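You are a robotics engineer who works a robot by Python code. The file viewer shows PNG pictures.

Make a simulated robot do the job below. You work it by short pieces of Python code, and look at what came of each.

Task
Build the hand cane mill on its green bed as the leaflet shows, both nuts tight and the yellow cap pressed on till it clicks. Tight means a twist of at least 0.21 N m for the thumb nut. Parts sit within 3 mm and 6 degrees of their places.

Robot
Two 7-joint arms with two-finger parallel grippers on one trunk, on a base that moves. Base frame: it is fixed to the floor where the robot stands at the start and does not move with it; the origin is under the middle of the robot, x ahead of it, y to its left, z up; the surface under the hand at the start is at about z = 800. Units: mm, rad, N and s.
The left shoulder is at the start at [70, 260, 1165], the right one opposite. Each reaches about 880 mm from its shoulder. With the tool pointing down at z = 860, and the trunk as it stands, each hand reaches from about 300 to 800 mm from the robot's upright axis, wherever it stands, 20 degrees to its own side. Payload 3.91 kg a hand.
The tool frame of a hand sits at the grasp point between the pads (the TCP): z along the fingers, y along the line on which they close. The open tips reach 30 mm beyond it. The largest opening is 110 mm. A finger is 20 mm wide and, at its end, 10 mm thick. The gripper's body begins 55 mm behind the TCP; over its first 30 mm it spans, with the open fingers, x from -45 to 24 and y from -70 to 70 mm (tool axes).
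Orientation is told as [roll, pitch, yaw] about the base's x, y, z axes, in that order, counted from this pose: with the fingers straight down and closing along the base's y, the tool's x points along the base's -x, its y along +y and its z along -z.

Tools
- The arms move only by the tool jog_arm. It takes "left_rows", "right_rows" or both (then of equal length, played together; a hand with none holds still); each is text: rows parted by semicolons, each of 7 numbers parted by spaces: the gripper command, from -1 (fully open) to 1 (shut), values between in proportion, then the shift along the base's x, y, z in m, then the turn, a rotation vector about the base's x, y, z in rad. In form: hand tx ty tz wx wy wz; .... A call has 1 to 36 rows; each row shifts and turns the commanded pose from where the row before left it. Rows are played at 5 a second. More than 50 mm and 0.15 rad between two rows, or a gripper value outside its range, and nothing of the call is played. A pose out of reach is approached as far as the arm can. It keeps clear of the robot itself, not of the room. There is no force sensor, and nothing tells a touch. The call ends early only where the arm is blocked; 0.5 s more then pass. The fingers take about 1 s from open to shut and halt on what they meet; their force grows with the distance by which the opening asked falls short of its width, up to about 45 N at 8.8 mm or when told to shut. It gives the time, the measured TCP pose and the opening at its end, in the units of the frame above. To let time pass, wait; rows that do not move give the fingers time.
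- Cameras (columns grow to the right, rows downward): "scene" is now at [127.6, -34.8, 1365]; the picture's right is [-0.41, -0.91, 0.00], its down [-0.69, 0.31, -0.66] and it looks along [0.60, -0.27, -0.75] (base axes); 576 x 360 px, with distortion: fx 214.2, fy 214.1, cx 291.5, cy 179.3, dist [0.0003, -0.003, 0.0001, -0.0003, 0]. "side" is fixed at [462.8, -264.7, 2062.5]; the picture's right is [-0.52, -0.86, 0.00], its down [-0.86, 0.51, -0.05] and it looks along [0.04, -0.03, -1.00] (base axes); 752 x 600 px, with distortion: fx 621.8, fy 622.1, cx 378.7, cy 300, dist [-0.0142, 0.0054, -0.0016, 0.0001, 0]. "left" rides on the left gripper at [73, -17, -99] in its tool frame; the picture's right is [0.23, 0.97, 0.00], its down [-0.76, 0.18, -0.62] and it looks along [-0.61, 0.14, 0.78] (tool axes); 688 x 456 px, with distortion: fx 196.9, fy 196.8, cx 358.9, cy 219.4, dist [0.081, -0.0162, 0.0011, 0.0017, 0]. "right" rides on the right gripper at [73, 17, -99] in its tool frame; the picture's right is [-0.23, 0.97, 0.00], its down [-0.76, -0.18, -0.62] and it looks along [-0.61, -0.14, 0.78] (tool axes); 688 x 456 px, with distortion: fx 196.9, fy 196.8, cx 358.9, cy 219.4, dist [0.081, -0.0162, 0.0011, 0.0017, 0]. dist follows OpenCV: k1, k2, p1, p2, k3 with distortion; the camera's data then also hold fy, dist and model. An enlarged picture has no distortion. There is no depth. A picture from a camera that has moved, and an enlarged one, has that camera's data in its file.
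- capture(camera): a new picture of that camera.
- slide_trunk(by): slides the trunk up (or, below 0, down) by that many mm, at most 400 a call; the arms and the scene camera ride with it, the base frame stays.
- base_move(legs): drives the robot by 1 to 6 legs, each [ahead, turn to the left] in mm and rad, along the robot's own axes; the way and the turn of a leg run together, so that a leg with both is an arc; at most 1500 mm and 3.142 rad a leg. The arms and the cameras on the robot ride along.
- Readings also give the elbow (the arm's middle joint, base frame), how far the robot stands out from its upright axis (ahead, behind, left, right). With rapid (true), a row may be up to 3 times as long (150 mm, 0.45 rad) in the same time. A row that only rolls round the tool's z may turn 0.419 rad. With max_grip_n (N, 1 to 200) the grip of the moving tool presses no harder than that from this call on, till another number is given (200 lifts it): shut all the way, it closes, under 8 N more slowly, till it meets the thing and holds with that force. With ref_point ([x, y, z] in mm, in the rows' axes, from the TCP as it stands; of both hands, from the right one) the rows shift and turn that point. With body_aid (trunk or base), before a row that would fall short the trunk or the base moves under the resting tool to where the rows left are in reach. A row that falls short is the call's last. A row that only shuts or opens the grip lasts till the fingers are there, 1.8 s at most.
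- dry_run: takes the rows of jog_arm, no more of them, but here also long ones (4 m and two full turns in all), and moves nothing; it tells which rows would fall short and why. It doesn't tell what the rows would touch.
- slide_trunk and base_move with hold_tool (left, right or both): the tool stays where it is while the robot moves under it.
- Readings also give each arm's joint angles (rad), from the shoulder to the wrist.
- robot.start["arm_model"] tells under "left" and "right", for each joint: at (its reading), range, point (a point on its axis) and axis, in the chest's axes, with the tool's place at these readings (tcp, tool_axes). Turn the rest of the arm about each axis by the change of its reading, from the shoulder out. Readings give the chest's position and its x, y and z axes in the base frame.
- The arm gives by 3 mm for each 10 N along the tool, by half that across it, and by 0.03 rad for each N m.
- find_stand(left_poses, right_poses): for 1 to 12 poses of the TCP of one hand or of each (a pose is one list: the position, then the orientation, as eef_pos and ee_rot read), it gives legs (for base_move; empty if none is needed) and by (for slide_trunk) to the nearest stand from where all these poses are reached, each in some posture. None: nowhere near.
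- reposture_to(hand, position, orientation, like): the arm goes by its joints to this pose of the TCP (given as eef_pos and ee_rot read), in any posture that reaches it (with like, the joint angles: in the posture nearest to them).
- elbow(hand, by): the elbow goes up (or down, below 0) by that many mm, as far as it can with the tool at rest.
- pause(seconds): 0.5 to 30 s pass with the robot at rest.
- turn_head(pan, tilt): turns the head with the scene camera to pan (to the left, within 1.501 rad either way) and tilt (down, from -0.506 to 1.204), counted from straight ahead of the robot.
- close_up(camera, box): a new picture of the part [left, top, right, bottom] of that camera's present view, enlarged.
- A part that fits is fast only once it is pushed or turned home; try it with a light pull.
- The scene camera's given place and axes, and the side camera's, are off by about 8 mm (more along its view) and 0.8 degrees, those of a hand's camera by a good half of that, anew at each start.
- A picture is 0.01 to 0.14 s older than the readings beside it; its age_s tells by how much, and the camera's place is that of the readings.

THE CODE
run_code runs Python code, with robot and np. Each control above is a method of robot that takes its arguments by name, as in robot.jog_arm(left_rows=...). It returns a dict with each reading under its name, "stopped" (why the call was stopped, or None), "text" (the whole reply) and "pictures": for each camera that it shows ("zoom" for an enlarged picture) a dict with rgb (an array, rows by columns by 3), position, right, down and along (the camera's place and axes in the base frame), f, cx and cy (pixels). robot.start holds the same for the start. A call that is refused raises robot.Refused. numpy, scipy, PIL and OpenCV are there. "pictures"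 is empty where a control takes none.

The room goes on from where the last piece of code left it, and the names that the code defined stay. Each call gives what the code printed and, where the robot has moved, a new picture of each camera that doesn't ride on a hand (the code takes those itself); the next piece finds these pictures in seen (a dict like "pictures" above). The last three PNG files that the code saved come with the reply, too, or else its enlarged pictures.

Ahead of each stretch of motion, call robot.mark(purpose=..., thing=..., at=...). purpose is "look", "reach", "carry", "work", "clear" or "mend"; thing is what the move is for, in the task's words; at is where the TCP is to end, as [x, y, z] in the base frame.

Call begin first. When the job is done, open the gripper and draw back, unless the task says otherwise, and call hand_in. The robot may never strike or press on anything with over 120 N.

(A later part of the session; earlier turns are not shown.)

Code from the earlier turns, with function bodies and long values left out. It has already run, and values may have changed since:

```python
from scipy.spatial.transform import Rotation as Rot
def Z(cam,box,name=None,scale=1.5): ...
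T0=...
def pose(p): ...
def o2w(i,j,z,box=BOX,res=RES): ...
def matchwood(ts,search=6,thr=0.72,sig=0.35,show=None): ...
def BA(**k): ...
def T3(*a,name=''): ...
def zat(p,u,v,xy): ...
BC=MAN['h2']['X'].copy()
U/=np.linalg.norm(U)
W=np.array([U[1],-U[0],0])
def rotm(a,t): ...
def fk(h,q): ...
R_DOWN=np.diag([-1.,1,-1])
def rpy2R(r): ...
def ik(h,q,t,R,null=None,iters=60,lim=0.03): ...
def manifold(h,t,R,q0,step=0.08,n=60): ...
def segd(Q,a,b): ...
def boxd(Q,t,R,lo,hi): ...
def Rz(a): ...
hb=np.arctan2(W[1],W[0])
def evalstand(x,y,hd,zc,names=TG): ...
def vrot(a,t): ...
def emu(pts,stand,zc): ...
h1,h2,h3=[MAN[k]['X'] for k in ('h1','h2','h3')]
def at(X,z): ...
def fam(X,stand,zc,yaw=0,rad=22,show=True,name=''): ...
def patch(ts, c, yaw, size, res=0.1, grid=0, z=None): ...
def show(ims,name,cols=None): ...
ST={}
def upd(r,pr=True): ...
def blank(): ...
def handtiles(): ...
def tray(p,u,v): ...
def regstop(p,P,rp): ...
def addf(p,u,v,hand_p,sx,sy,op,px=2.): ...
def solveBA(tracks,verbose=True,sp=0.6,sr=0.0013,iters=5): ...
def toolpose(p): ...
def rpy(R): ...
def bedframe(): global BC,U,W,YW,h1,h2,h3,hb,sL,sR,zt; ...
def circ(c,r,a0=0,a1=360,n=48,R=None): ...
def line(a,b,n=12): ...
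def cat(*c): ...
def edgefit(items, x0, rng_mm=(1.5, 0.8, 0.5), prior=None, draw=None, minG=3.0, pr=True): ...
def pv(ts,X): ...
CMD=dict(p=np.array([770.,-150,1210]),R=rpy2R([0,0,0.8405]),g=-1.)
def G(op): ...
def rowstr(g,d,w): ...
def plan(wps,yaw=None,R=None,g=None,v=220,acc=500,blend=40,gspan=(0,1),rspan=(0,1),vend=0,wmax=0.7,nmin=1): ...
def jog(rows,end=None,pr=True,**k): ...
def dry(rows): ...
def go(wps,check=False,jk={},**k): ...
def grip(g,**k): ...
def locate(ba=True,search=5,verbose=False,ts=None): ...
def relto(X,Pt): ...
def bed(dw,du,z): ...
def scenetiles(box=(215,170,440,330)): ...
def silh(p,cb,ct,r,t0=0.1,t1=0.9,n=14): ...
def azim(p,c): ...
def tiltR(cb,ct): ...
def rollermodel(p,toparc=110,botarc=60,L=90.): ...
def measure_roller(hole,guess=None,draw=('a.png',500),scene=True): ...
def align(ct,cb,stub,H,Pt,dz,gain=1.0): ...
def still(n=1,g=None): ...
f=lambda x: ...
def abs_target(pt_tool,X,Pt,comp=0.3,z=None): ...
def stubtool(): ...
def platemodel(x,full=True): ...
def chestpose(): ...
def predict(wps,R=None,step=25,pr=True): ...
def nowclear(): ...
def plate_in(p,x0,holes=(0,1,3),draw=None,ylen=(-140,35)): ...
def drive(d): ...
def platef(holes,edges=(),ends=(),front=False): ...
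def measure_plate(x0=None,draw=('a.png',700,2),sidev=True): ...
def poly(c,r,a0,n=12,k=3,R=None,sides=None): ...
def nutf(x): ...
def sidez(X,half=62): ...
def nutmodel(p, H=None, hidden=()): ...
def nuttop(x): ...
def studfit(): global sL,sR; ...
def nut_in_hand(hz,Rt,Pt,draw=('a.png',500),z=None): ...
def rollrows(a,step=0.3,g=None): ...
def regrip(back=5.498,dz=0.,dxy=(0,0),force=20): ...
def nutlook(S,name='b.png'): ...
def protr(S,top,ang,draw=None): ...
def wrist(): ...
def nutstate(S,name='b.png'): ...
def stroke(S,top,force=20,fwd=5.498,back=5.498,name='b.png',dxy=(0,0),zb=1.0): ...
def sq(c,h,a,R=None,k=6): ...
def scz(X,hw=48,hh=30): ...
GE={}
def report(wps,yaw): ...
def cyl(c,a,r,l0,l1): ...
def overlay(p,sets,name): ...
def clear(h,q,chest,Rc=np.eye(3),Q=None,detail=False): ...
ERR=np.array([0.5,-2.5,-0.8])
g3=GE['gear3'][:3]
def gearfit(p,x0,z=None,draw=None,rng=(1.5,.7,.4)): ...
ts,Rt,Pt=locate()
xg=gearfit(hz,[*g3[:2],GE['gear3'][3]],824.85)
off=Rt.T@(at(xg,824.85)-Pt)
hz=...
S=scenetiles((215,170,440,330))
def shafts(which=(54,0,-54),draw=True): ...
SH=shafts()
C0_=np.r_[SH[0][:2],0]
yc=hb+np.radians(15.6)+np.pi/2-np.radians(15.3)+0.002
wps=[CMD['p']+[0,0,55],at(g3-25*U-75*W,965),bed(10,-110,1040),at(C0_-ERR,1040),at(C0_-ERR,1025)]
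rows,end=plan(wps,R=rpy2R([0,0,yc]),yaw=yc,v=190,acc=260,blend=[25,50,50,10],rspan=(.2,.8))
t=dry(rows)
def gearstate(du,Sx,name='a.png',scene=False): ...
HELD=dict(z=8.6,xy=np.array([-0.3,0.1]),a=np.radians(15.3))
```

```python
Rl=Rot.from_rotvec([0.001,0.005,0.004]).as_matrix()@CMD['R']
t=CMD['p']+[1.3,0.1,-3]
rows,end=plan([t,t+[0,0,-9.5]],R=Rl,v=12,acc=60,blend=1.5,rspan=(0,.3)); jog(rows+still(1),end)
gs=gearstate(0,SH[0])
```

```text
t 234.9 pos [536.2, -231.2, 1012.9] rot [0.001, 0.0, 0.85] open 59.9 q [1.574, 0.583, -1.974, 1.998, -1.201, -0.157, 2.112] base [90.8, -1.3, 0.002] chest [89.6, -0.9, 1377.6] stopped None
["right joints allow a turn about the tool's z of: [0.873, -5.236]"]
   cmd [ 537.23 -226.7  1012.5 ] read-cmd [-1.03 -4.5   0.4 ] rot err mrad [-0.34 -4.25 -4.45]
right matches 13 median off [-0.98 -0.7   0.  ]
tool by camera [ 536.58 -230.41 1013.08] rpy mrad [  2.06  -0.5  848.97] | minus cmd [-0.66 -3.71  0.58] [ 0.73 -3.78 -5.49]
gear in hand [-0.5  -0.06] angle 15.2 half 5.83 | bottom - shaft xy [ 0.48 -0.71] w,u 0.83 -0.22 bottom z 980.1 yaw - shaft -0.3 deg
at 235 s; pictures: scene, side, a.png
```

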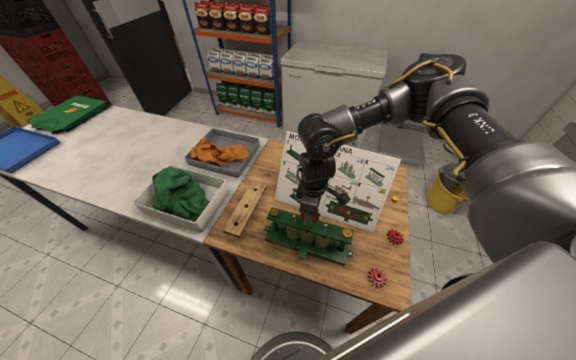

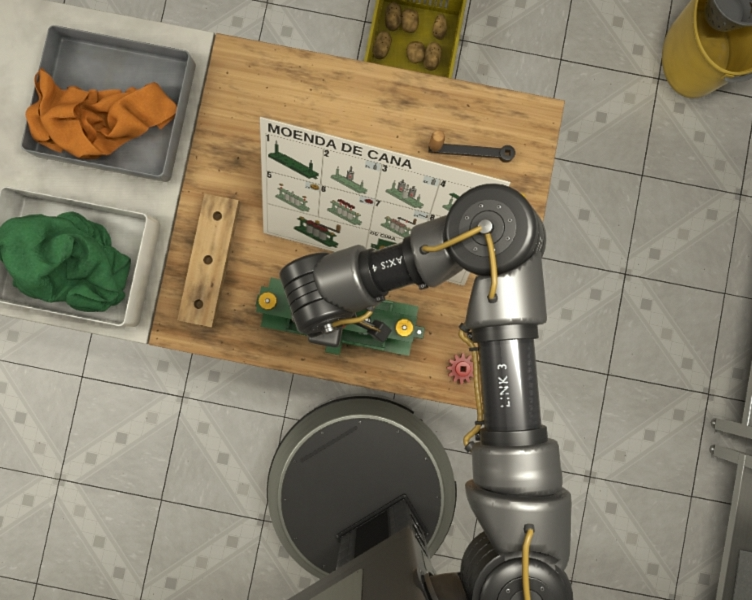

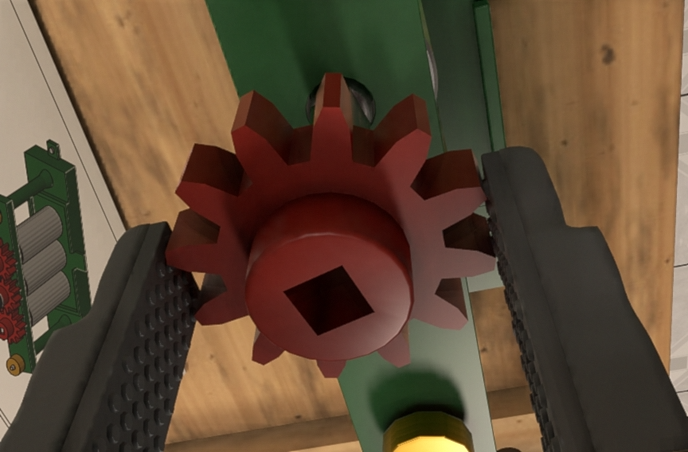

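```python
t=CMD['p']+[-0.3,0.45,-1.5]
rows,end=plan([t,t+[0,0,-7.5]],v=7,acc=60,blend=1.); jog(rows+still(1),end)
gs=gearstate(0,SH[0])
```

```text
t 236.8 pos [536.9, -229.1, 1003.5] rot [0.003, 0.0, 0.85] open 59.9 q [1.56, 0.574, -1.984, 1.983, -1.183, -0.169, 2.103] base [90.8, -1.3, 0.002] chest [89.5, -0.9, 1377.6] stopped None
["right joints allow a turn about the tool's z of: [0.873, -5.061]"]
   cmd [ 536.93 -226.25 1003.5 ] read-cmd [-0.03 -2.85  0.  ] rot err mrad [ 0.97 -2.74 -4.46]
right matches 15 median off [-0.93 -1.7   0.  ]
tool by camera [ 536.61 -229.33 1004.02] rpy mrad [  3.07  -0.62 848.82] | minus cmd [-0.32 -3.08  0.52] [ 1.49 -3.1  -5.63]
gear in hand [-0.51 -0.06] angle 15.2 half 5.84 | bottom - shaft xy [0.5  0.39] w,u 0.11 0.62 bottom z 971.0 yaw - shaft -0.4 deg
at 237 s; pictures: scene, side, a.png
```

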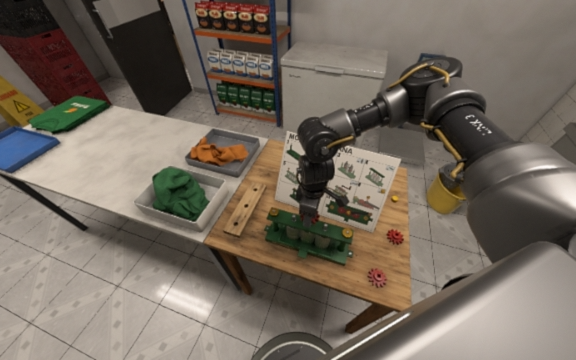

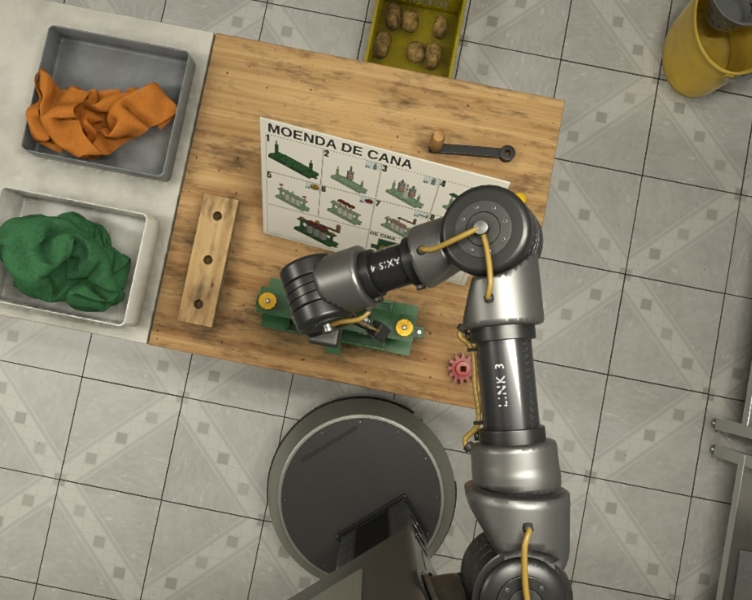

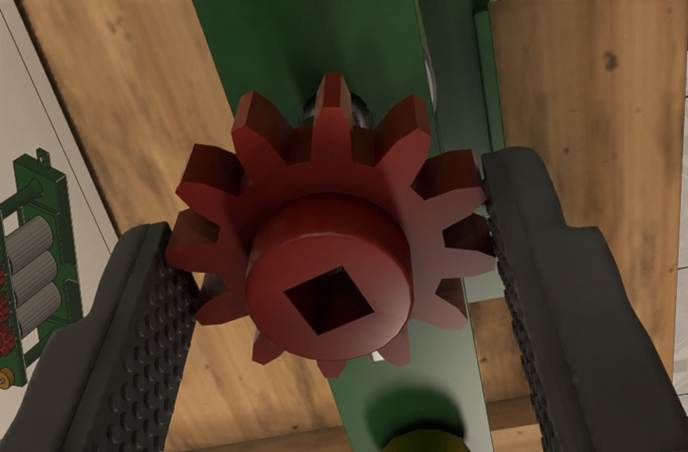

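```python
t=CMD['p']+[-0.6,-0.4,-5]
rows,end=plan([t,at(t,959.8)],v=22,acc=60,blend=2.); jog(rows+still(1),end)
gs=gearstate(0,SH[0])
```

```text
t 239.5 pos [536.3, -229.4, 961.7] rot [0.001, -0.002, 0.85] open 59.9 q [1.48, 0.557, -2.023, 1.904, -1.115, -0.23, 2.037] base [90.8, -1.3, 0.002] chest [88.7, -0.5, 1377.7] stopped None
["right joints allow a turn about the tool's z of: [1.047, -5.061]"]
   cmd [ 536.33 -226.65  959.8 ] read-cmd [-0.03 -2.75  1.9 ] rot err mrad [ 1.16 -5.56 -4.46]
right matches 9 median off [0.63 0.36 0.  ]
tool by camera [ 536.27 -229.98  962.49] rpy mrad [  0.18  -2.04 849.28] | minus cmd [-0.06 -3.33  2.69] [ 0.65 -6.21 -5.17]
gear in hand [-1.08  0.29] angle 10.7 half 6.60 | bottom - shaft xy [0.38 0.37] w,u 0.03 0.53 bottom z 929.5 yaw - shaft -4.9 deg
at 240 s; pictures: scene, side, a.png
```

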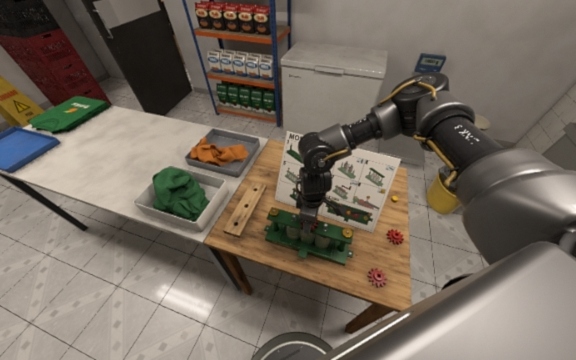

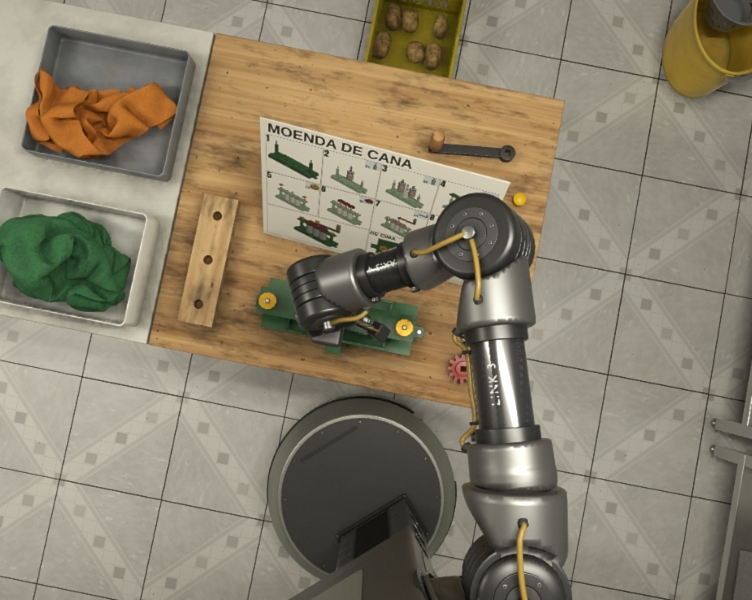

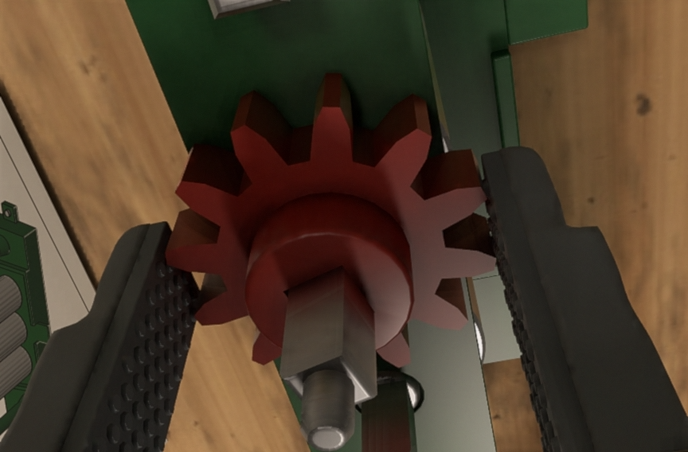

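```python
robot.mark(purpose='clear',thing='middle gear',at=[*np.round(BC[:2],1),1030])
grip(G(76),pr=False)
ERR=np.array([0.2,-3.0,0])
g2=GE['gear2'][:3]; y2=GE['gear2'][3]+np.pi/2-np.pi/12+0.004
robot.mark(purpose='reach',thing='gear for the left shaft',at=[*np.round(g2[:2],1),834])
wps=[at(CMD['p'],1045),bed(20,-150,1020),at(g2-ERR,930),at(g2-ERR,868)]
report(wps,y2)
rows,end=plan(wps,R=Rot.from_rotvec([0,0.004,0]).as_matrix()@rpy2R([0,0,y2]),yaw=y2,v=190,acc=260,blend=[20,60,30],rspan=(.25,.8),g=G(76))
t=dry(rows); assert 'every row' in t
jog(rows+still(1,end['g']),end); nowclear()
ts,Rt,Pt=locate(); hz=Z('right',[270,95,450,235],'a.png',1.)
xg=gearfit(hz,[*g2[:2],GE['gear2'][3]],824.85); print('gear in tool',Rt.T@(at(xg,824.85)-Pt),'yaw rel deg',np.degrees(xg[2]+np.pi/2-rpy(Rt)[2]))
```

```text
["right joints allow a turn about the tool's z of: [1.047, -5.061]"]
  to [ 536. -227. 1045.] [ 1.63  0.59 -1.93  2.05 -1.26 -0.1   2.52] True {'upper': 253, 'fore': 264, 'j5': 261, 'j6': 243, 'flange': 201, 'body': 155, 'cam': 246, 'fing': 128}
  to [ 451. -355. 1020.] [ 1.59  1.01 -2.02  2.28 -1.23 -0.27  2.31] True {'upper': 278, 'fore': 270, 'j5': 258, 'j6': 238, 'flange': 194, 'body': 148, 'cam': 239, 'fing': 120}
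  to [ 415. -541.  930.] [ 1.4   1.38 -2.12  1.85 -0.89 -0.21  1.49] True {'upper': 294, 'fore': 154, 'j5': 146, 'j6': 116, 'flange': 83, 'body': 45, 'cam': 155, 'fing': 44}
  to [ 415. -541.  868.] [ 1.25  1.27 -2.17  1.7  -0.68 -0.2   1.46] True {'upper': 314, 'fore': 120, 'j5': 112, 'j6': 88, 'flange': 60, 'body': 45, 'cam': 138, 'fing': 64}
dry: every row is in reach
t 244.0 pos [416.0, -544.2, 866.6] rot [-0.001, -0.004, 0.495] open 75.9 q [1.232, 1.271, -2.155, 1.684, -0.667, -0.188, 1.44] base [90.7, -1.3, 0.002] chest [89.7, -0.5, 1378.3] stopped None
["right joints allow a turn about the tool's z of: [1.571, -4.538]"]
   cmd [ 414.68 -540.63  868.  ] read-cmd [ 1.32 -3.57 -1.4 ] rot err mrad [ 1.02 -8.    3.58]
clear {'upper': 315, 'fore': 119, 'j5': 112, 'j6': 86, 'flange': 59, 'body': 45, 'cam': 138, 'fing': 65}
right matches 13 median off [ 0.34 -1.36  0.  ]
tool by camera [ 415.67 -545.5   866.74] rpy mrad [  0.04  -4.44 491.65] | minus cmd [ 0.99 -4.87 -1.26] [ 2.13 -7.89  0.23]
fit [415.246, -543.597, -0.826, 5.867] n 32 med 0.00 inl 1.00
gear in tool [-0.34  1.88 41.89] yaw rel deg 14.491511300243818
at 244 s; pictures: scene, side, a.png
```

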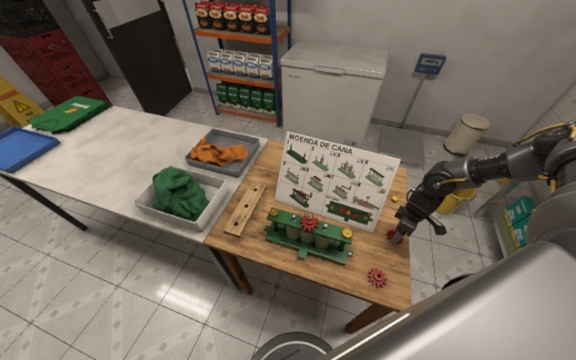

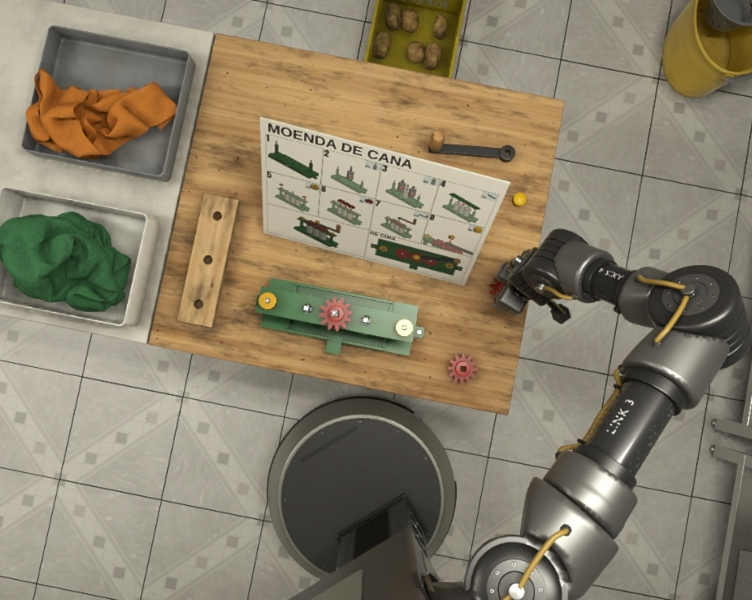

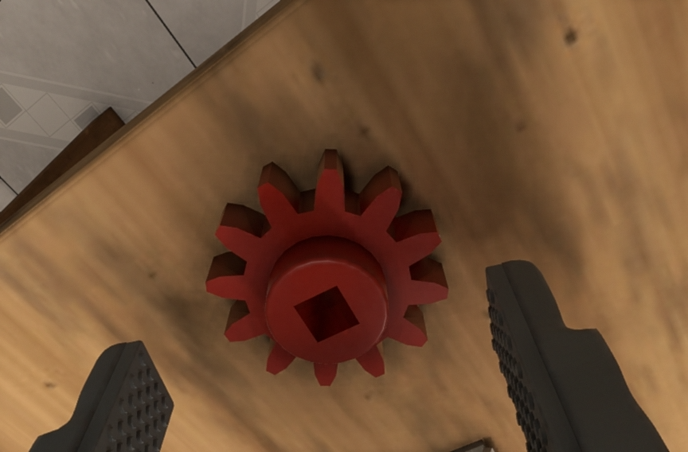

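```python
t=CMD['p']+[-0.2,1.0,0]
rows,end=plan([at(t,850),at(t,834.4)],R=Rot.from_rotvec([-0.001,0.003,-0.005]).as_matrix()@CMD['R'],v=45,acc=120,g=G(72),blend=4); jog(rows+still(1,end['g']),end)
ts,Rt,Pt=locate(); hz=Z('right',[260,125,460,275],None,1.5)
xg=gearfit(hz,[*g2[:2],GE['gear2'][3]],824.85); off=Rt.T@(at(xg,824.85)-Pt); print('gear in tool',off,'yaw rel deg',np.degrees(xg[2]+np.pi/2-rpy(Rt)[2]))
if abs(off[0])<1.4: grip(1.0,max_grip_n=25)
ZG=off[2]
S=scenetiles((215,170,440,330)); matchwood(S,sig=0.3); BA(verbose=False,iters=3); bedframe()
SH.update(shafts((54,-54),draw=False))
def teeth(c,a,R=None,which=range(12)):
    R=np.eye(3) if R is None else R; out=[]; c=np.array(c,float)
    for i in which:
        b=a+i*np.pi/6; n=np.array([np.cos(b),np.sin(b),0]); t=np.array([-n[1],n[0],0])
        for s in (1,-1): out.append(line(c+R@(22.5*n+s*TW[0]*t),c+R@(26*n+s*TW[1]*t),3))
        out.append(line(c+R@(TW[2]*n-.4*t),c+R@(TW[2]*n+.4*t),2))
    return cat(*out)
TW=[3.3,3.0,31.]
def tf(x):
    TW[:]=x[4:7]; return teeth([x[0],x[1],x[3]],x[2])
pg=pv(T0['side'],GE['gear1'][:3])
y=edgefit([(pg,tf),(pv(T0['scene'],GE['gear1'][:3]),tf)],[*GE['gear1'][:2],GE['gear1'][3],814.5,3.3,3,31],rng_mm=(1,.6,.4),draw=('b.png',450)); TW[:]=y[4:7]
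dz=Z('side',[275,265,400,365],None,1.5); sz=scz(at(BC,950))
GC=edgefit([(p,lambda x:teeth([x[0],x[1],x[3]],x[2])) for p in (dz,sz)],[*SH[0][:2],hb+np.radians(15.5),942.5],rng_mm=(1,.6,.4),draw=('a.png',450))
print('middle gear dw,du',(GC[:2]-BC[:2])@W[:2],(GC[:2]-BC[:2])@U[:2],'phase',np.degrees(GC[2]-hb),'face z',GC[3])
```

```text
t 245.5 pos [415.4, -542.3, 834.9] rot [-0.001, -0.003, 0.49] open 72.7 q [1.141, 1.206, -2.155, 1.604, -0.585, -0.18, 1.438] base [90.8, -1.3, 0.002] chest [90.0, -0.6, 1378.3] stopped None
["right joints allow a turn about the tool's z of: [1.571, -4.538]"]
   cmd [ 414.48 -539.63  834.4 ] read-cmd [ 0.92 -2.67  0.5 ] rot err mrad [  1.51 -10.12   3.59]
right matches 8 median off [-0.    0.09  0.  ]
tool by camera [ 415.06 -543.03  834.58] rpy mrad [ -2.8   -1.48 490.39] | minus cmd [ 0.58 -3.4   0.18] [-0.79 -9.63  3.99]
fit [415.441, -543.195, -0.821, 5.876] n 32 med 0.00 inl 1.00
gear in tool [-0.24 -0.29  9.73] yaw rel deg 14.844082734403667
t 246.7 pos [415.2, -542.3, 834.6] rot [-0.003, -0.003, 0.49] open 59.8 q [1.14, 1.204, -2.154, 1.604, -0.583, -0.18, 1.438] base [90.8, -1.3, 0.002] chest [89.8, -0.5, 1378.3] stopped None
["right joints allow a turn about the tool's z of: [1.571, -4.538]"]
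   cmd [ 414.48 -539.63  834.4 ] read-cmd [ 0.72 -2.67  0.2 ] rot err mrad [ -0.26 -11.06   3.59]
scene matches 89 median off [-0.01  0.03  0.  ]
54 dw 0.52 du 53.46 z 950.7 yaw-bed -0.1 deg half 3.82
-54 dw -0.59 du -54.60 z 951.4 yaw-bed 0.2 deg half 3.73
fit [322.068, -386.892, -0.593, 812.854, 3.524, 3.157, 30.775] n 192 med 0.02 inl 0.98
fit [536.445, -229.536, -0.452, 942.049] n 190 med 0.05 inl 0.97
middle gear dw,du 0.5276935186621557 0.19385072106559736 phase 15.775801112666043 face z 942.0493043411383
at 247 s; pictures: scene, side, b.png, a.png
```

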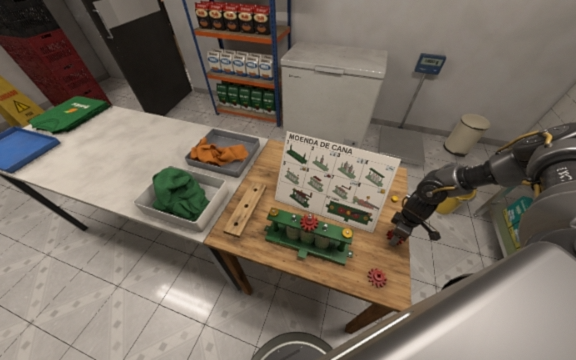

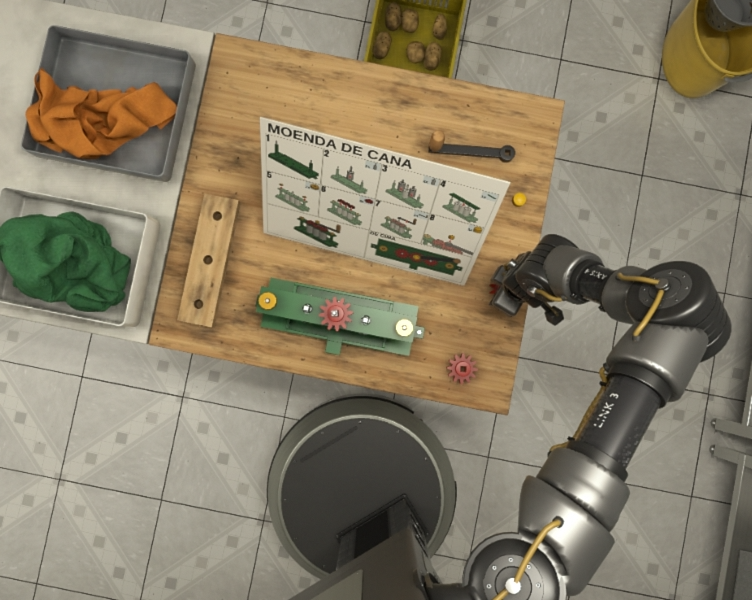

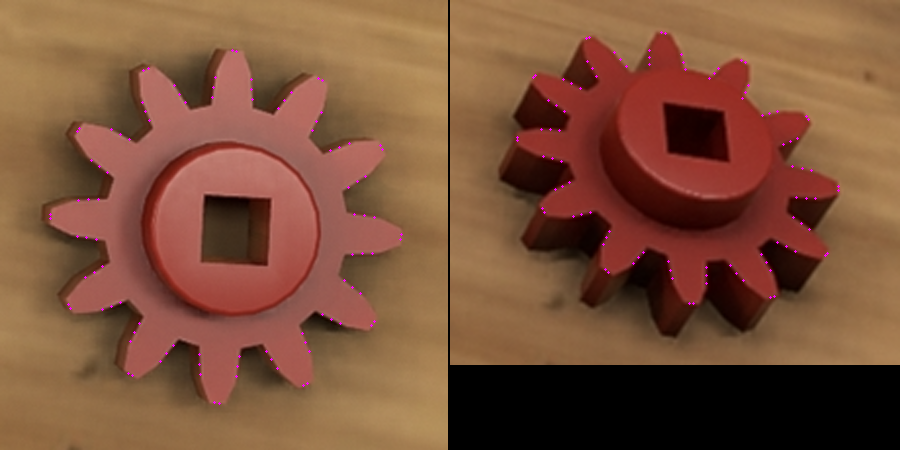

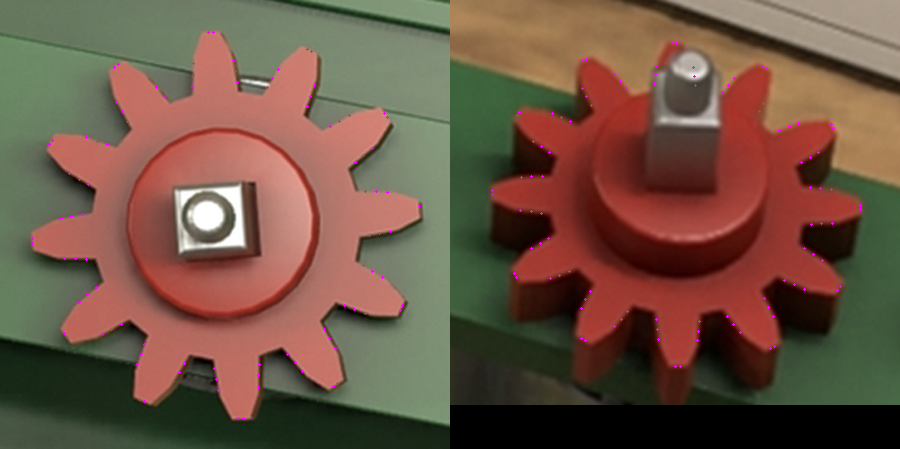

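```python
robot.mark(purpose='carry',thing='gear for the left shaft',at=[*np.round(h1[:2],1),963])
def Rcmd(yaw): return Rot.from_rotvec([-0.0007,0.006,0.003]).as_matrix()@rpy2R([0,0,yaw])
HELD=dict(z=9.5,xy=np.array([-0.25,0.]),a=np.radians(15.1))
TL=np.r_[bed(0.5,53.9,0)[:2],0,hb+np.radians(-0.5)]
yl=TL[3]+np.pi/2-HELD['a']; ERR=np.array([-0.4,-3.2,0.2])
c=TL[:3]-(rpy2R([0,0,yl])@np.r_[HELD['xy'],0])-ERR
wps=[CMD['p']+[0,0,90],bed(30,-130,1040),at(c,1045),at(c,991)]
report(wps,yl)
rows,end=plan(wps,R=Rcmd(yl),yaw=yl,v=190,acc=260,blend=[45,60,22],rspan=(.2,.8))
t=dry(rows); assert 'every row' in t
jog(rows+still(1),end)
gs=gearstate(54,TL)
```

```text
to [ 414. -540.  924.] [ 1.38  1.37 -2.11  1.84 -0.87 -0.21  1.4 ] True {'upper': 306, 'fore': 116, 'j5': 108, 'j6': 84, 'flange': 57, 'body': 40, 'cam': 134, 'fing': 63}
  to [ 472. -346. 1040.] [ 1.63  0.97 -1.97  2.25 -1.27 -0.2   2.25] True {'upper': 294, 'fore': 155, 'j5': 145, 'j6': 121, 'flange': 83, 'body': 39, 'cam': 150, 'fing': 35}
  to [ 572. -186. 1045.] [ 1.61  0.46 -1.89  1.88 -1.27 -0.06  2.41] True {'upper': 282, 'fore': 286, 'j5': 276, 'j6': 245, 'flange': 200, 'body': 156, 'cam': 243, 'fing': 126}
  to [ 572. -186.  991.] [ 1.51  0.45 -1.93  1.79 -1.2  -0.14  2.34] True {'upper': 264, 'fore': 277, 'j5': 273, 'j6': 251, 'flange': 208, 'body': 164, 'cam': 251, 'fing': 135}
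dry: every row is in reach
t 250.9 pos [572.6, -189.9, 991.2] rot [0.003, -0.004, 0.573] open 59.8 q [1.539, 0.447, -1.977, 1.805, -1.162, -0.122, 2.344] base [90.8, -1.3, 0.002] chest [89.8, 0.2, 1377.4] stopped None
["right joints allow a turn about the tool's z of: [0.698, -5.411]"]
   cmd [ 572.33 -186.34  991.  ] read-cmd [ 0.27 -3.56  0.2 ] rot err mrad [ 5.4  -7.73 -1.  ]
right matches 16 median off [ 1.11 -0.19  0.  ]
tool by camera [ 572.3  -189.61  992.06] rpy mrad [  2.78  -1.93 569.59] | minus cmd [-0.03 -3.27  1.06] [ 4.08 -6.12 -4.41]
gear in hand [-0.44 -0.09] angle 14.8 half 5.87 | bottom - shaft xy [0.58 0.07] w,u 0.39 0.44 bottom z 958.2 yaw - shaft -0.4 deg
at 251 s; pictures: scene, side, a.png
```

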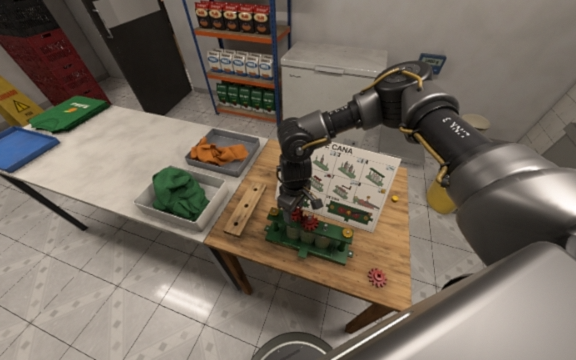

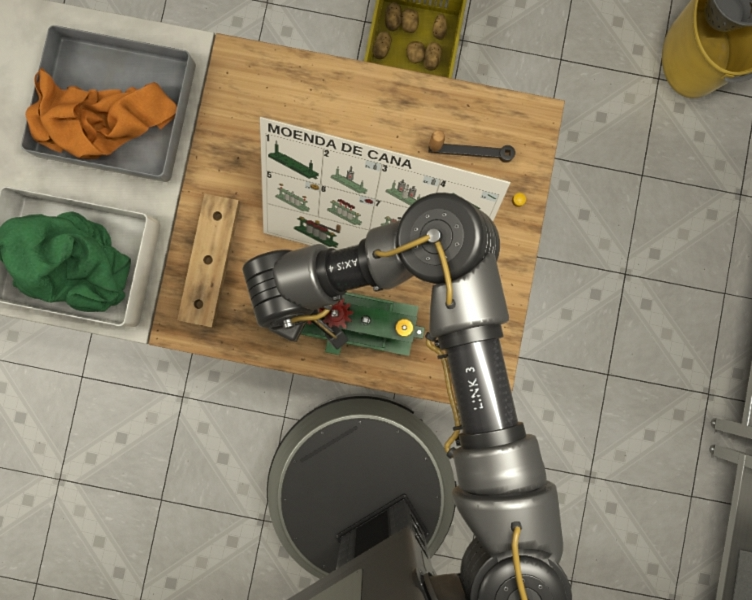

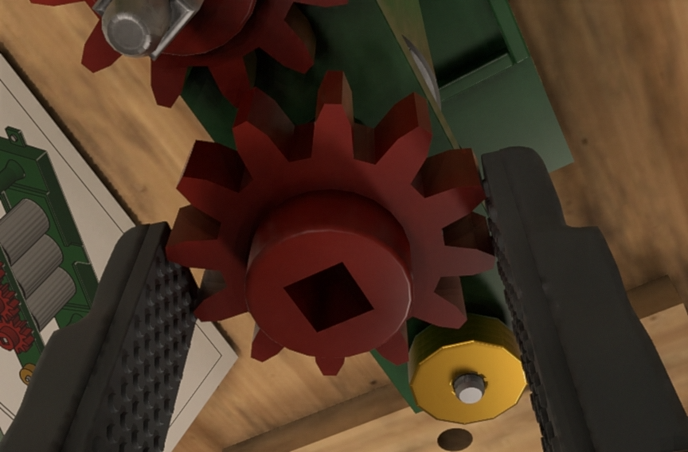

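```python
t=CMD['p']+[-0.5,-0.05,-2]
rows,end=plan([t,t+[0,0,-11.5]],R=Rot.from_rotvec([-0.002,0.001,0.003]).as_matrix()@CMD['R'],v=12,acc=60,blend=1.5,rspan=(0,.3)); jog(rows+still(1),end)
gs=gearstate(54,TL)
```

```text
t 252.6 pos [571.9, -189.4, 977.0] rot [-0.004, 0.005, 0.58] open 59.8 q [1.51, 0.433, -1.988, 1.772, -1.152, -0.138, 2.318] base [90.8, -1.3, 0.002] chest [89.6, -1.2, 1377.6] stopped None
["right joints allow a turn about the tool's z of: [0.698, -5.411]"]
   cmd [ 571.83 -186.39  977.5 ] read-cmd [ 0.07 -3.01 -0.5 ] rot err mrad [-3.34 -4.99  3.04]
right matches 16 median off [ 0.48 -1.18  0.  ]
tool by camera [ 571.83 -189.2   976.76] rpy mrad [ -1.37   5.61 577.41] | minus cmd [ 0.01 -2.81 -0.74] [-1.48 -3.04  0.43]
gear in hand [-0.44 -0.09] angle 14.7 half 5.86 | bottom - shaft xy [-0.02  0.23] w,u -0.17 0.16 bottom z 942.9 yaw - shaft -0.0 deg
at 253 s; pictures: scene, side, a.png
```

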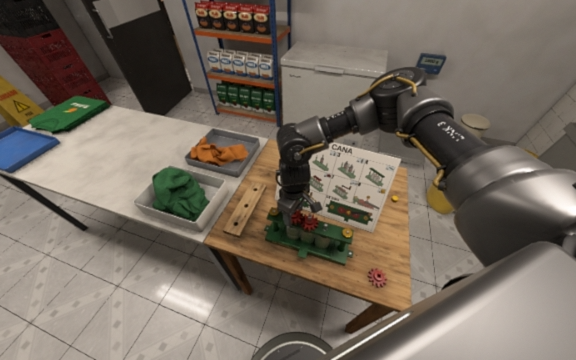

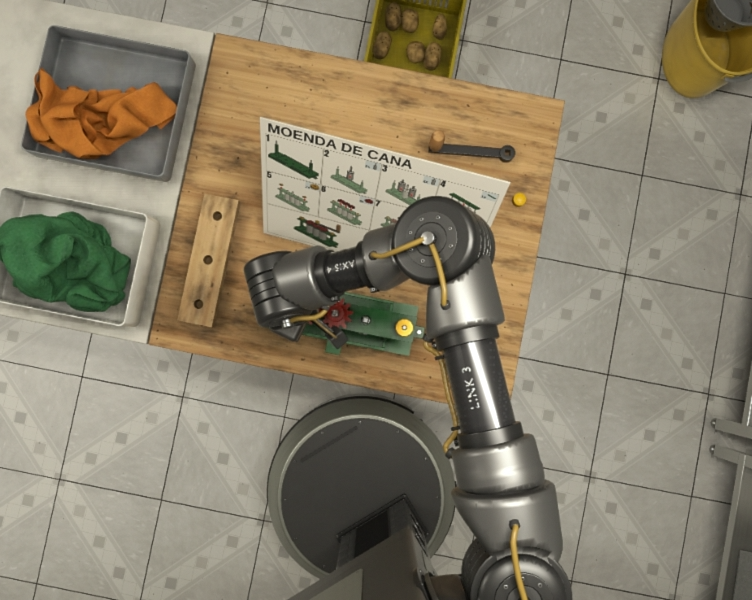

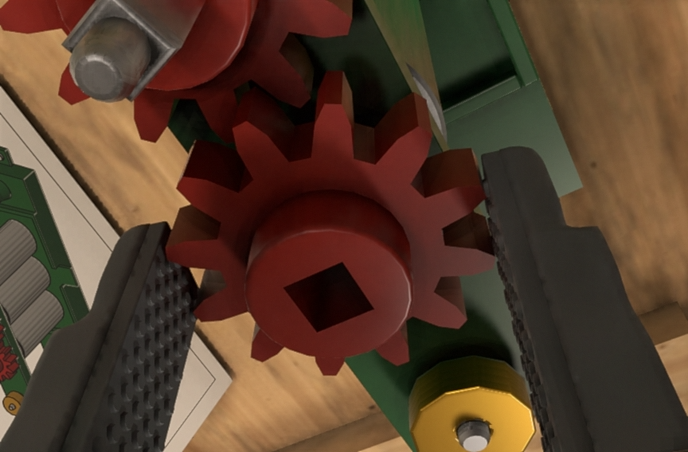

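```python
rows,end=plan([CMD['p']+[0,0,-5]],v=9,acc=60); jog(rows,end)
lag=ST['right_eef_pos'][2]-CMD['p'][2]; print('lag',lag)
if lag<2.2:
    rows,end=plan([at(CMD['p'],961.2)],v=14,acc=60); jog(rows+still(1),end)
gs=gearstate(54,TL)
```

```text
t 253.8 pos [571.6, -190.2, 971.7] rot [-0.004, 0.005, 0.58] open 59.8 q [1.501, 0.431, -1.99, 1.761, -1.145, -0.143, 2.309] base [90.8, -1.3, 0.002] chest [89.4, -1.1, 1377.6] stopped None
["right joints allow a turn about the tool's z of: [0.698, -5.411]"]
   cmd [ 571.83 -186.39  972.5 ] read-cmd [-0.23 -3.81 -0.8 ] rot err mrad [-3.34 -4.99  3.04]
lag -0.7999999999999545
t 255.3 pos [572.9, -189.3, 963.1] rot [-0.004, 0.003, 0.58] open 59.8 q [1.48, 0.428, -1.993, 1.742, -1.133, -0.155, 2.293] base [90.8, -1.3, 0.002] chest [88.8, -1.1, 1376.6] stopped None
["right joints allow a turn about the tool's z of: [0.698, -5.411]"]
   cmd [ 571.83 -186.39  961.2 ] read-cmd [ 1.07 -2.91  1.9 ] rot err mrad [-2.25 -6.66  3.03]
right matches 14 median off [0.69 0.24 0.  ]
tool by camera [ 572.22 -189.39  962.91] rpy mrad [ -2.2    3.79 578.29] | minus cmd [ 0.39 -3.    1.71] [-1.18 -5.02  1.31]
gear in hand [-0.7  -0.38] angle 16.2 half 5.57 | bottom - shaft xy [ 0.81 -0.05] w,u 0.64 0.50 bottom z 929.0 yaw - shaft 1.6 deg
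at 255 s; pictures: scene, side, a.png
```

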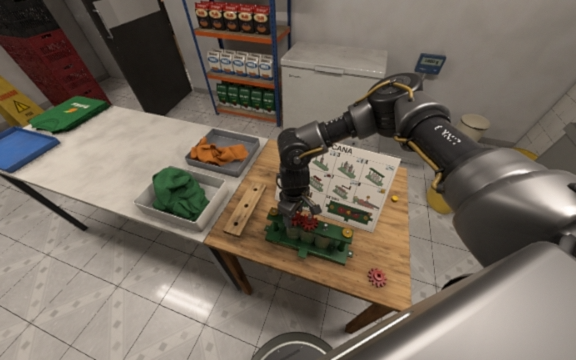

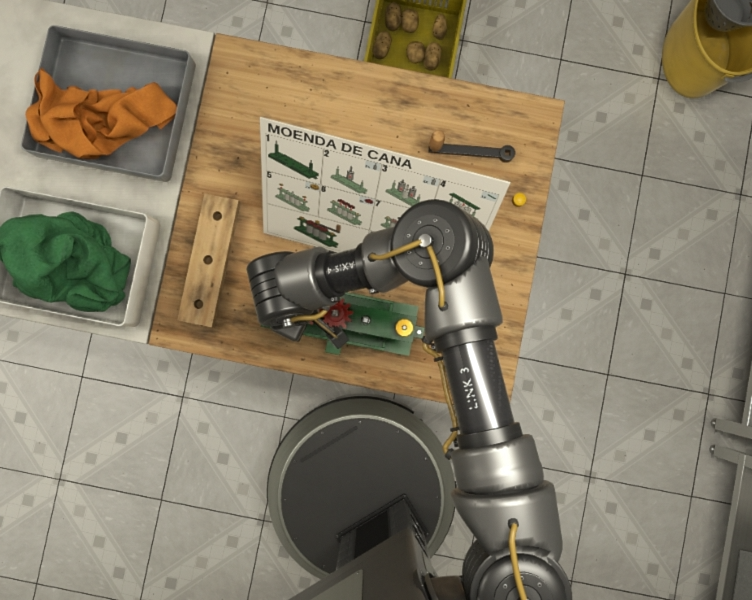

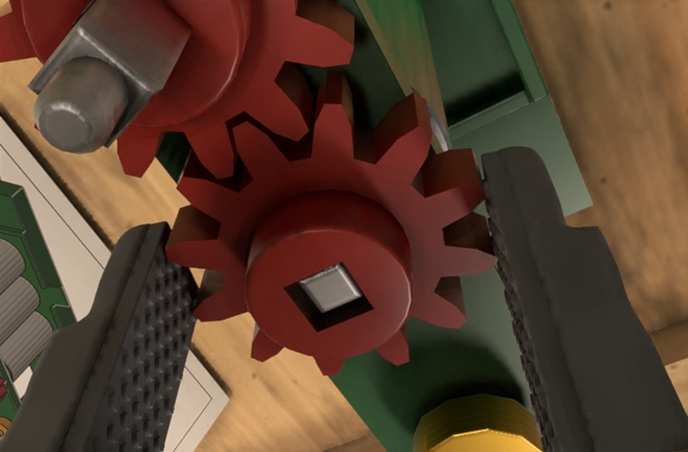

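```python
robot.mark(purpose='clear',thing='left gear',at=[*np.round(h1[:2],1),1035])
grip(G(76),pr=False)
ERR=np.array([0.4,-3.2,0])
g1=GE['gear1'][:3]; y1=GE['gear1'][3]+np.pi/2-np.pi/12
robot.mark(purpose='reach',thing='gear for the right shaft',at=[*np.round(g1[:2],1),834])
wps=[at(CMD['p'],1045),bed(10,-60,1030),bed(10,-210,990),at(g1-ERR,900),at(g1-ERR,868)]
report(wps,y1)
rows,end=plan(wps,R=Rcmd(y1),yaw=y1,v=190,acc=260,blend=[22,50,45,15],rspan=(.25,.8),g=G(76))
t=dry(rows); assert 'every row' in t
jog(rows+still(1,end['g']),end)
ts,Rt,Pt=locate(); hz=Z('right',[270,95,450,235],'a.png',1.)
xg=gearfit(hz,[*g1[:2],GE['gear1'][3]],824.85); print('gear in tool',Rt.T@(at(xg,824.85)-Pt),'yaw rel deg',np.degrees(xg[2]+np.pi/2-rpy(Rt)[2]))
```

```text
["right joints allow a turn about the tool's z of: [0.698, -5.411]"]
  to [ 572. -186. 1045.] [ 1.65  0.46 -1.94  1.89 -1.23 -0.04  2.27] True {'upper': 267, 'fore': 276, 'j5': 269, 'j6': 247, 'flange': 204, 'body': 164, 'cam': 242, 'fing': 131}
  to [ 504. -281. 1030.] [ 1.63  0.74 -2.01  2.16 -1.21 -0.18  2.24] True {'upper': 283, 'fore': 290, 'j5': 283, 'j6': 254, 'flange': 212, 'body': 172, 'cam': 249, 'fing': 138}
  to [ 404. -393.  990.] [ 1.54  1.16 -2.12  2.31 -1.13 -0.39  1.93] True {'upper': 278, 'fore': 246, 'j5': 232, 'j6': 231, 'flange': 185, 'body': 145, 'cam': 223, 'fing': 111}
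  to [ 322. -384.  900.] [ 1.18  1.16 -2.2   2.27 -0.79 -0.71  1.73] True {'upper': 274, 'fore': 229, 'j5': 214, 'j6': 233, 'flange': 187, 'body': 147, 'cam': 226, 'fing': 113}
  to [ 322. -384.  868.] [ 1.09  1.12 -2.2   2.18 -0.68 -0.71  1.64] True {'upper': 259, 'fore': 214, 'j5': 199, 'j6': 231, 'flange': 183, 'body': 141, 'cam': 230, 'fing': 111}
dry: every row is in reach
t 259.8 pos [319.7, -386.8, 867.3] rot [0.0, 0.003, 0.719] open 75.9 q [1.044, 1.141, -2.131, 2.169, -0.7, -0.707, 1.616] base [90.8, -1.3, 0.002] chest [89.4, -0.5, 1377.6] stopped None
["right joints allow a turn about the tool's z of: [1.396, -4.538]"]
   cmd [ 321.6  -383.63  868.  ] read-cmd [-1.9  -3.17 -0.7 ] rot err mrad [-1.27 -3.74 -0.82]
right matches 17 median off [0.23 0.86 0.  ]
tool by camera [ 319.72 -387.08  867.23] rpy mrad [ -0.57   2.62 716.56] | minus cmd [-1.88 -3.46 -0.77] [-1.45 -4.4  -3.25]
fit [322.088, -386.706, -0.591, 5.846] n 32 med 0.00 inl 1.00
gear in tool [-2.15 -1.25 42.38] yaw rel deg 15.089295024221338
at 260 s; pictures: scene, side, a.png
```

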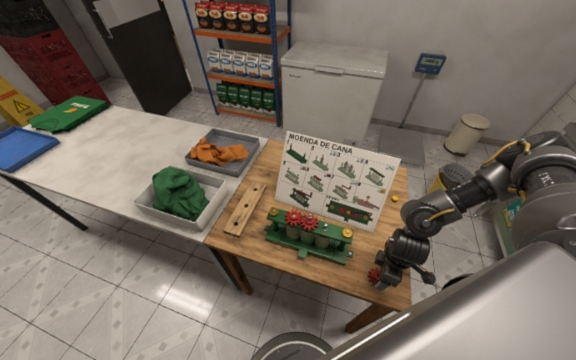

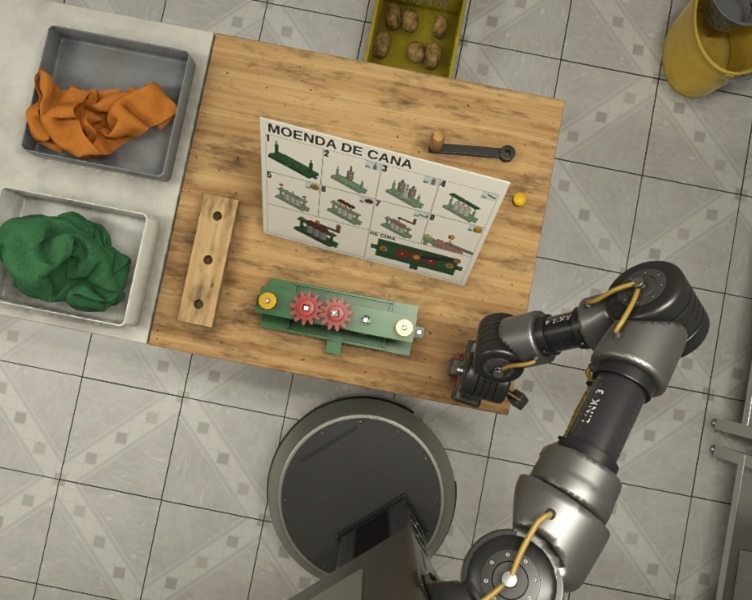

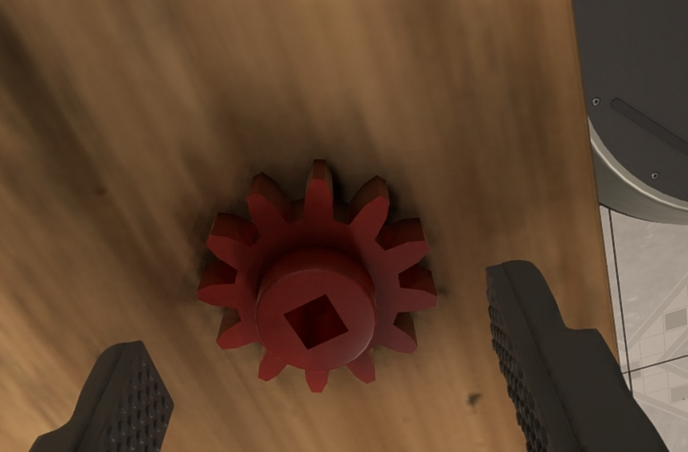

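```python
t=CMD['p']+[1.3,0.3,0]
rows,end=plan([at(t,850),at(t,834.4)],v=45,acc=120,g=G(72),blend=4); jog(rows+still(1,end['g']),end)
ts,Rt,Pt=locate(); hz=Z('right',[260,125,460,275],None,1.5)
xg=gearfit(hz,[*g1[:2],GE['gear1'][3]],824.85); off=Rt.T@(at(xg,824.85)-Pt); print('gear in tool',off,'yaw rel deg',np.degrees(xg[2]+np.pi/2-rpy(Rt)[2]))
if abs(off[0])<1.4: grip(1.0,max_grip_n=25)
S=scenetiles((215,170,440,330)); matchwood(S,sig=0.3); BA(verbose=False,iters=3); bedframe()
SH.update(shafts((-54,),draw=False))
def millgears(which,draw=None):
    dz=Z('side',[275,265,400,365],None,1.5); sz=scz(at(BC,950)); out={}
    for du in which:
        a=15.5 if du==0 else -0.5
        x=edgefit([(p,lambda x:teeth([x[0],x[1],x[3]],x[2])) for p in (dz,sz)],[*bed(0.3,du,0)[:2],hb+np.radians(a),942.],rng_mm=(1.2,.6,.4),pr=False)
        out[du]=x; print('gear',du,'dw %.2f du %.2f phase %.1f face z %.1f'%((x[:2]-BC[:2])@W[:2],(x[:2]-BC[:2])@U[:2],np.degrees(x[2]-hb),x[3]))
    show([patch(dz,at(BC,942),hb,(190,80),0.16)],'a.png'); return out
MG=millgears((54,0))
```

```text
t 261.4 pos [323.2, -385.8, 836.0] rot [0.0, 0.003, 0.719] open 72.8 q [0.97, 1.093, -2.122, 2.068, -0.611, -0.691, 1.55] base [90.8, -1.3, 0.002] chest [89.7, -0.3, 1377.5] stopped None
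["right joints allow a turn about the tool's z of: [1.396, -4.538]"]
   cmd [ 322.9  -383.33  834.4 ] read-cmd [ 0.3  -2.47  1.6 ] rot err mrad [-1.27 -3.74 -0.82]
right matches 12 median off [-0.75 -0.38  0.  ]
tool by camera [ 322.84 -386.08  835.89] rpy mrad [ -0.09   2.19 717.76] | minus cmd [-0.05 -2.75  1.49] [-0.81 -4.41 -2.06]
fit [322.007, -386.938, -0.59, 5.866] n 32 med 0.00 inl 1.00
gear in tool [ 1.17 -0.1  11.05] yaw rel deg 15.08556655612236
t 262.6 pos [322.9, -387.4, 835.5] rot [0.002, 0.003, 0.719] open 59.7 q [0.97, 1.096, -2.121, 2.066, -0.609, -0.689, 1.546] base [90.8, -1.3, 0.002] chest [89.7, -0.2, 1377.6] stopped None
["right joints allow a turn about the tool's z of: [1.396, -4.538]"]
   cmd [ 322.9  -383.33  834.4 ] read-cmd [ 0.   -4.07  1.1 ] rot err mrad [ 0.23 -2.42 -0.83]
scene matches 72 median off [0.04 0.08 0.  ]
-54 dw -0.73 du -54.62 z 951.7 yaw-bed 0.1 deg half 3.73
gear 54 dw 0.45 du 53.71 phase -0.4 face z 942.0
gear 0 dw 0.53 du 0.18 phase 15.8 face z 942.1
at 263 s; pictures: scene, side, a.png
```

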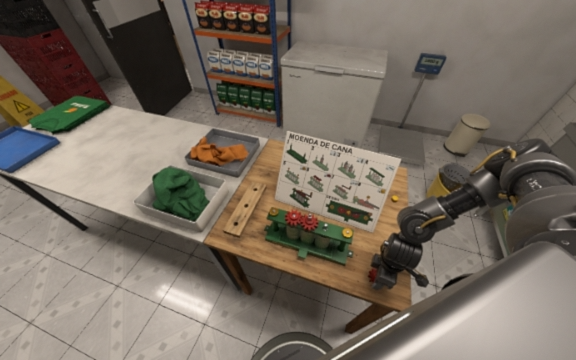

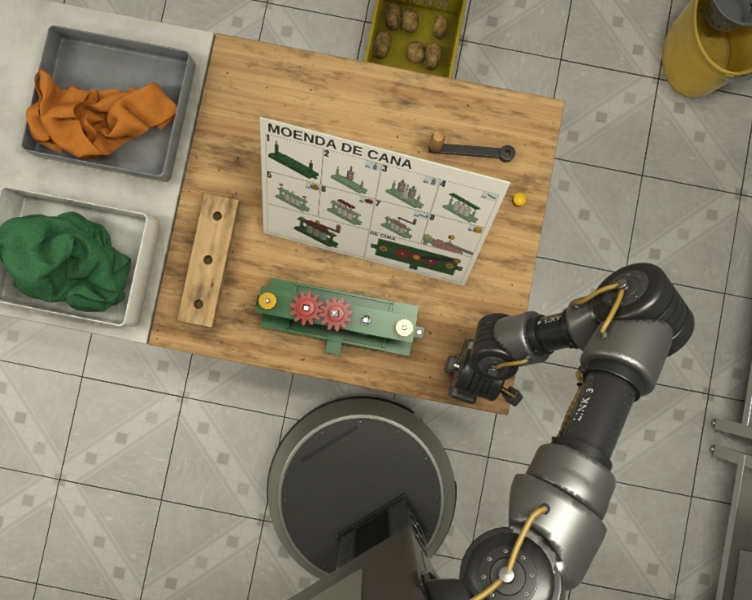

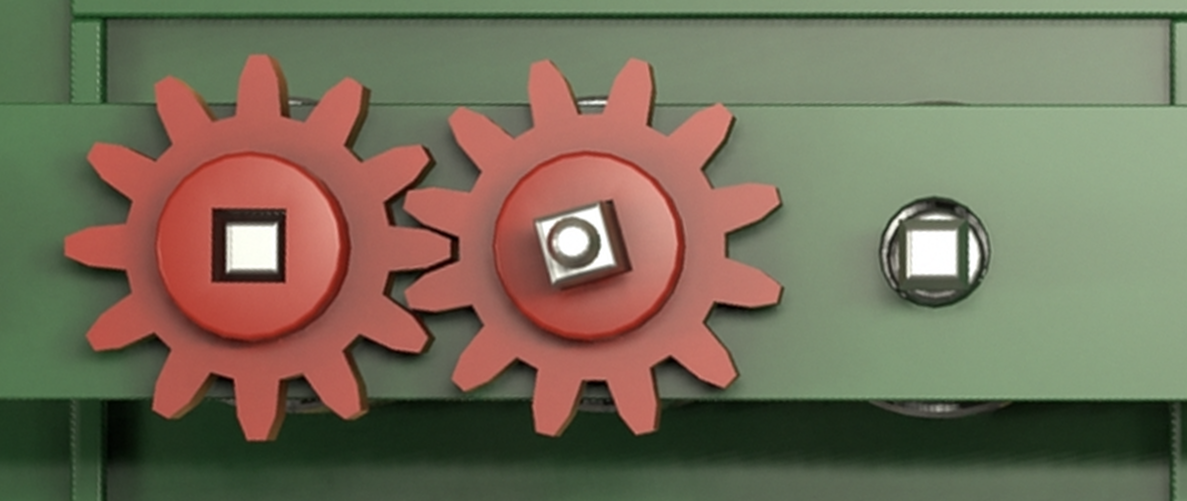

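```python
robot.mark(purpose='carry',thing='gear for the right shaft',at=[*np.round(h3[:2],1),965])
HELD=dict(z=10.8,xy=np.array([1.0,0.]),a=np.radians(15.0))
TR=np.r_[bed(-0.3,-54.4,0)[:2],0,hb+np.radians(-1.6)]
yr=TR[3]+np.pi/2-HELD['a']; ERR=np.array([-0.3,-3.1,0.2])
c=TR[:3]-(rpy2R([0,0,yr])@np.r_[HELD['xy'],0])-ERR
wps=[CMD['p']+[0,0,60],bed(10,-215,1000),at(c,1012),at(c,992.5)]
report(wps,yr)
rows,end=plan(wps,R=Rcmd(yr),yaw=yr,v=170,acc=240,blend=[30,40,14],rspan=(.2,.8))
t=dry(rows); assert 'every row' in t
jog(rows+still(1),end)
gs=gearstate(-54,TR)
```

```text
to [ 323. -383.  894.] [ 1.09  1.17 -2.1   2.25 -0.82 -0.71  1.87] True {'upper': 257, 'fore': 207, 'j5': 192, 'j6': 223, 'flange': 176, 'body': 129, 'cam': 228, 'fing': 109}
  to [ 400. -397. 1000.] [ 1.48  1.2  -2.    2.34 -1.21 -0.37  2.1 ] True {'upper': 280, 'fore': 228, 'j5': 213, 'j6': 235, 'flange': 189, 'body': 145, 'cam': 234, 'fing': 116}
  to [ 501. -266. 1012.] [ 1.53  0.72 -1.92  2.14 -1.26 -0.23  2.41] True {'upper': 256, 'fore': 258, 'j5': 244, 'j6': 238, 'flange': 193, 'body': 148, 'cam': 236, 'fing': 119}
  to [ 501. -266.  992.] [ 1.48  0.71 -1.93  2.1  -1.23 -0.27  2.38] True {'upper': 246, 'fore': 261, 'j5': 262, 'j6': 247, 'flange': 204, 'body': 159, 'cam': 247, 'fing': 130}
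dry: every row is in reach
t 266.2 pos [501.3, -269.3, 993.1] rot [-0.005, 0.002, 0.557] open 59.7 q [1.482, 0.712, -1.944, 2.094, -1.227, -0.272, 2.368] base [90.8, -1.3, 0.002] chest [90.1, 0.1, 1381.1] stopped None
["right joints allow a turn about the tool's z of: [0.524, -5.411]"]
   cmd [ 500.69 -266.13  992.5 ] read-cmd [ 0.61 -3.17  0.6 ] rot err mrad [-4.59 -6.94  0.58]
right matches 20 median off [-0.81  1.31  0.  ]
tool by camera [ 500.89 -269.43  993.25] rpy mrad [ -4.3    1.07 555.06] | minus cmd [ 0.2  -3.3   0.75] [-3.51 -7.36 -1.36]
gear in hand [1.26 0.01] angle 15.0 half 5.88 | bottom - shaft xy [ 0.32 -0.48] w,u 0.56 -0.14 bottom z 958.1 yaw - shaft 0.1 deg
at 266 s; pictures: scene, side, a.png
```

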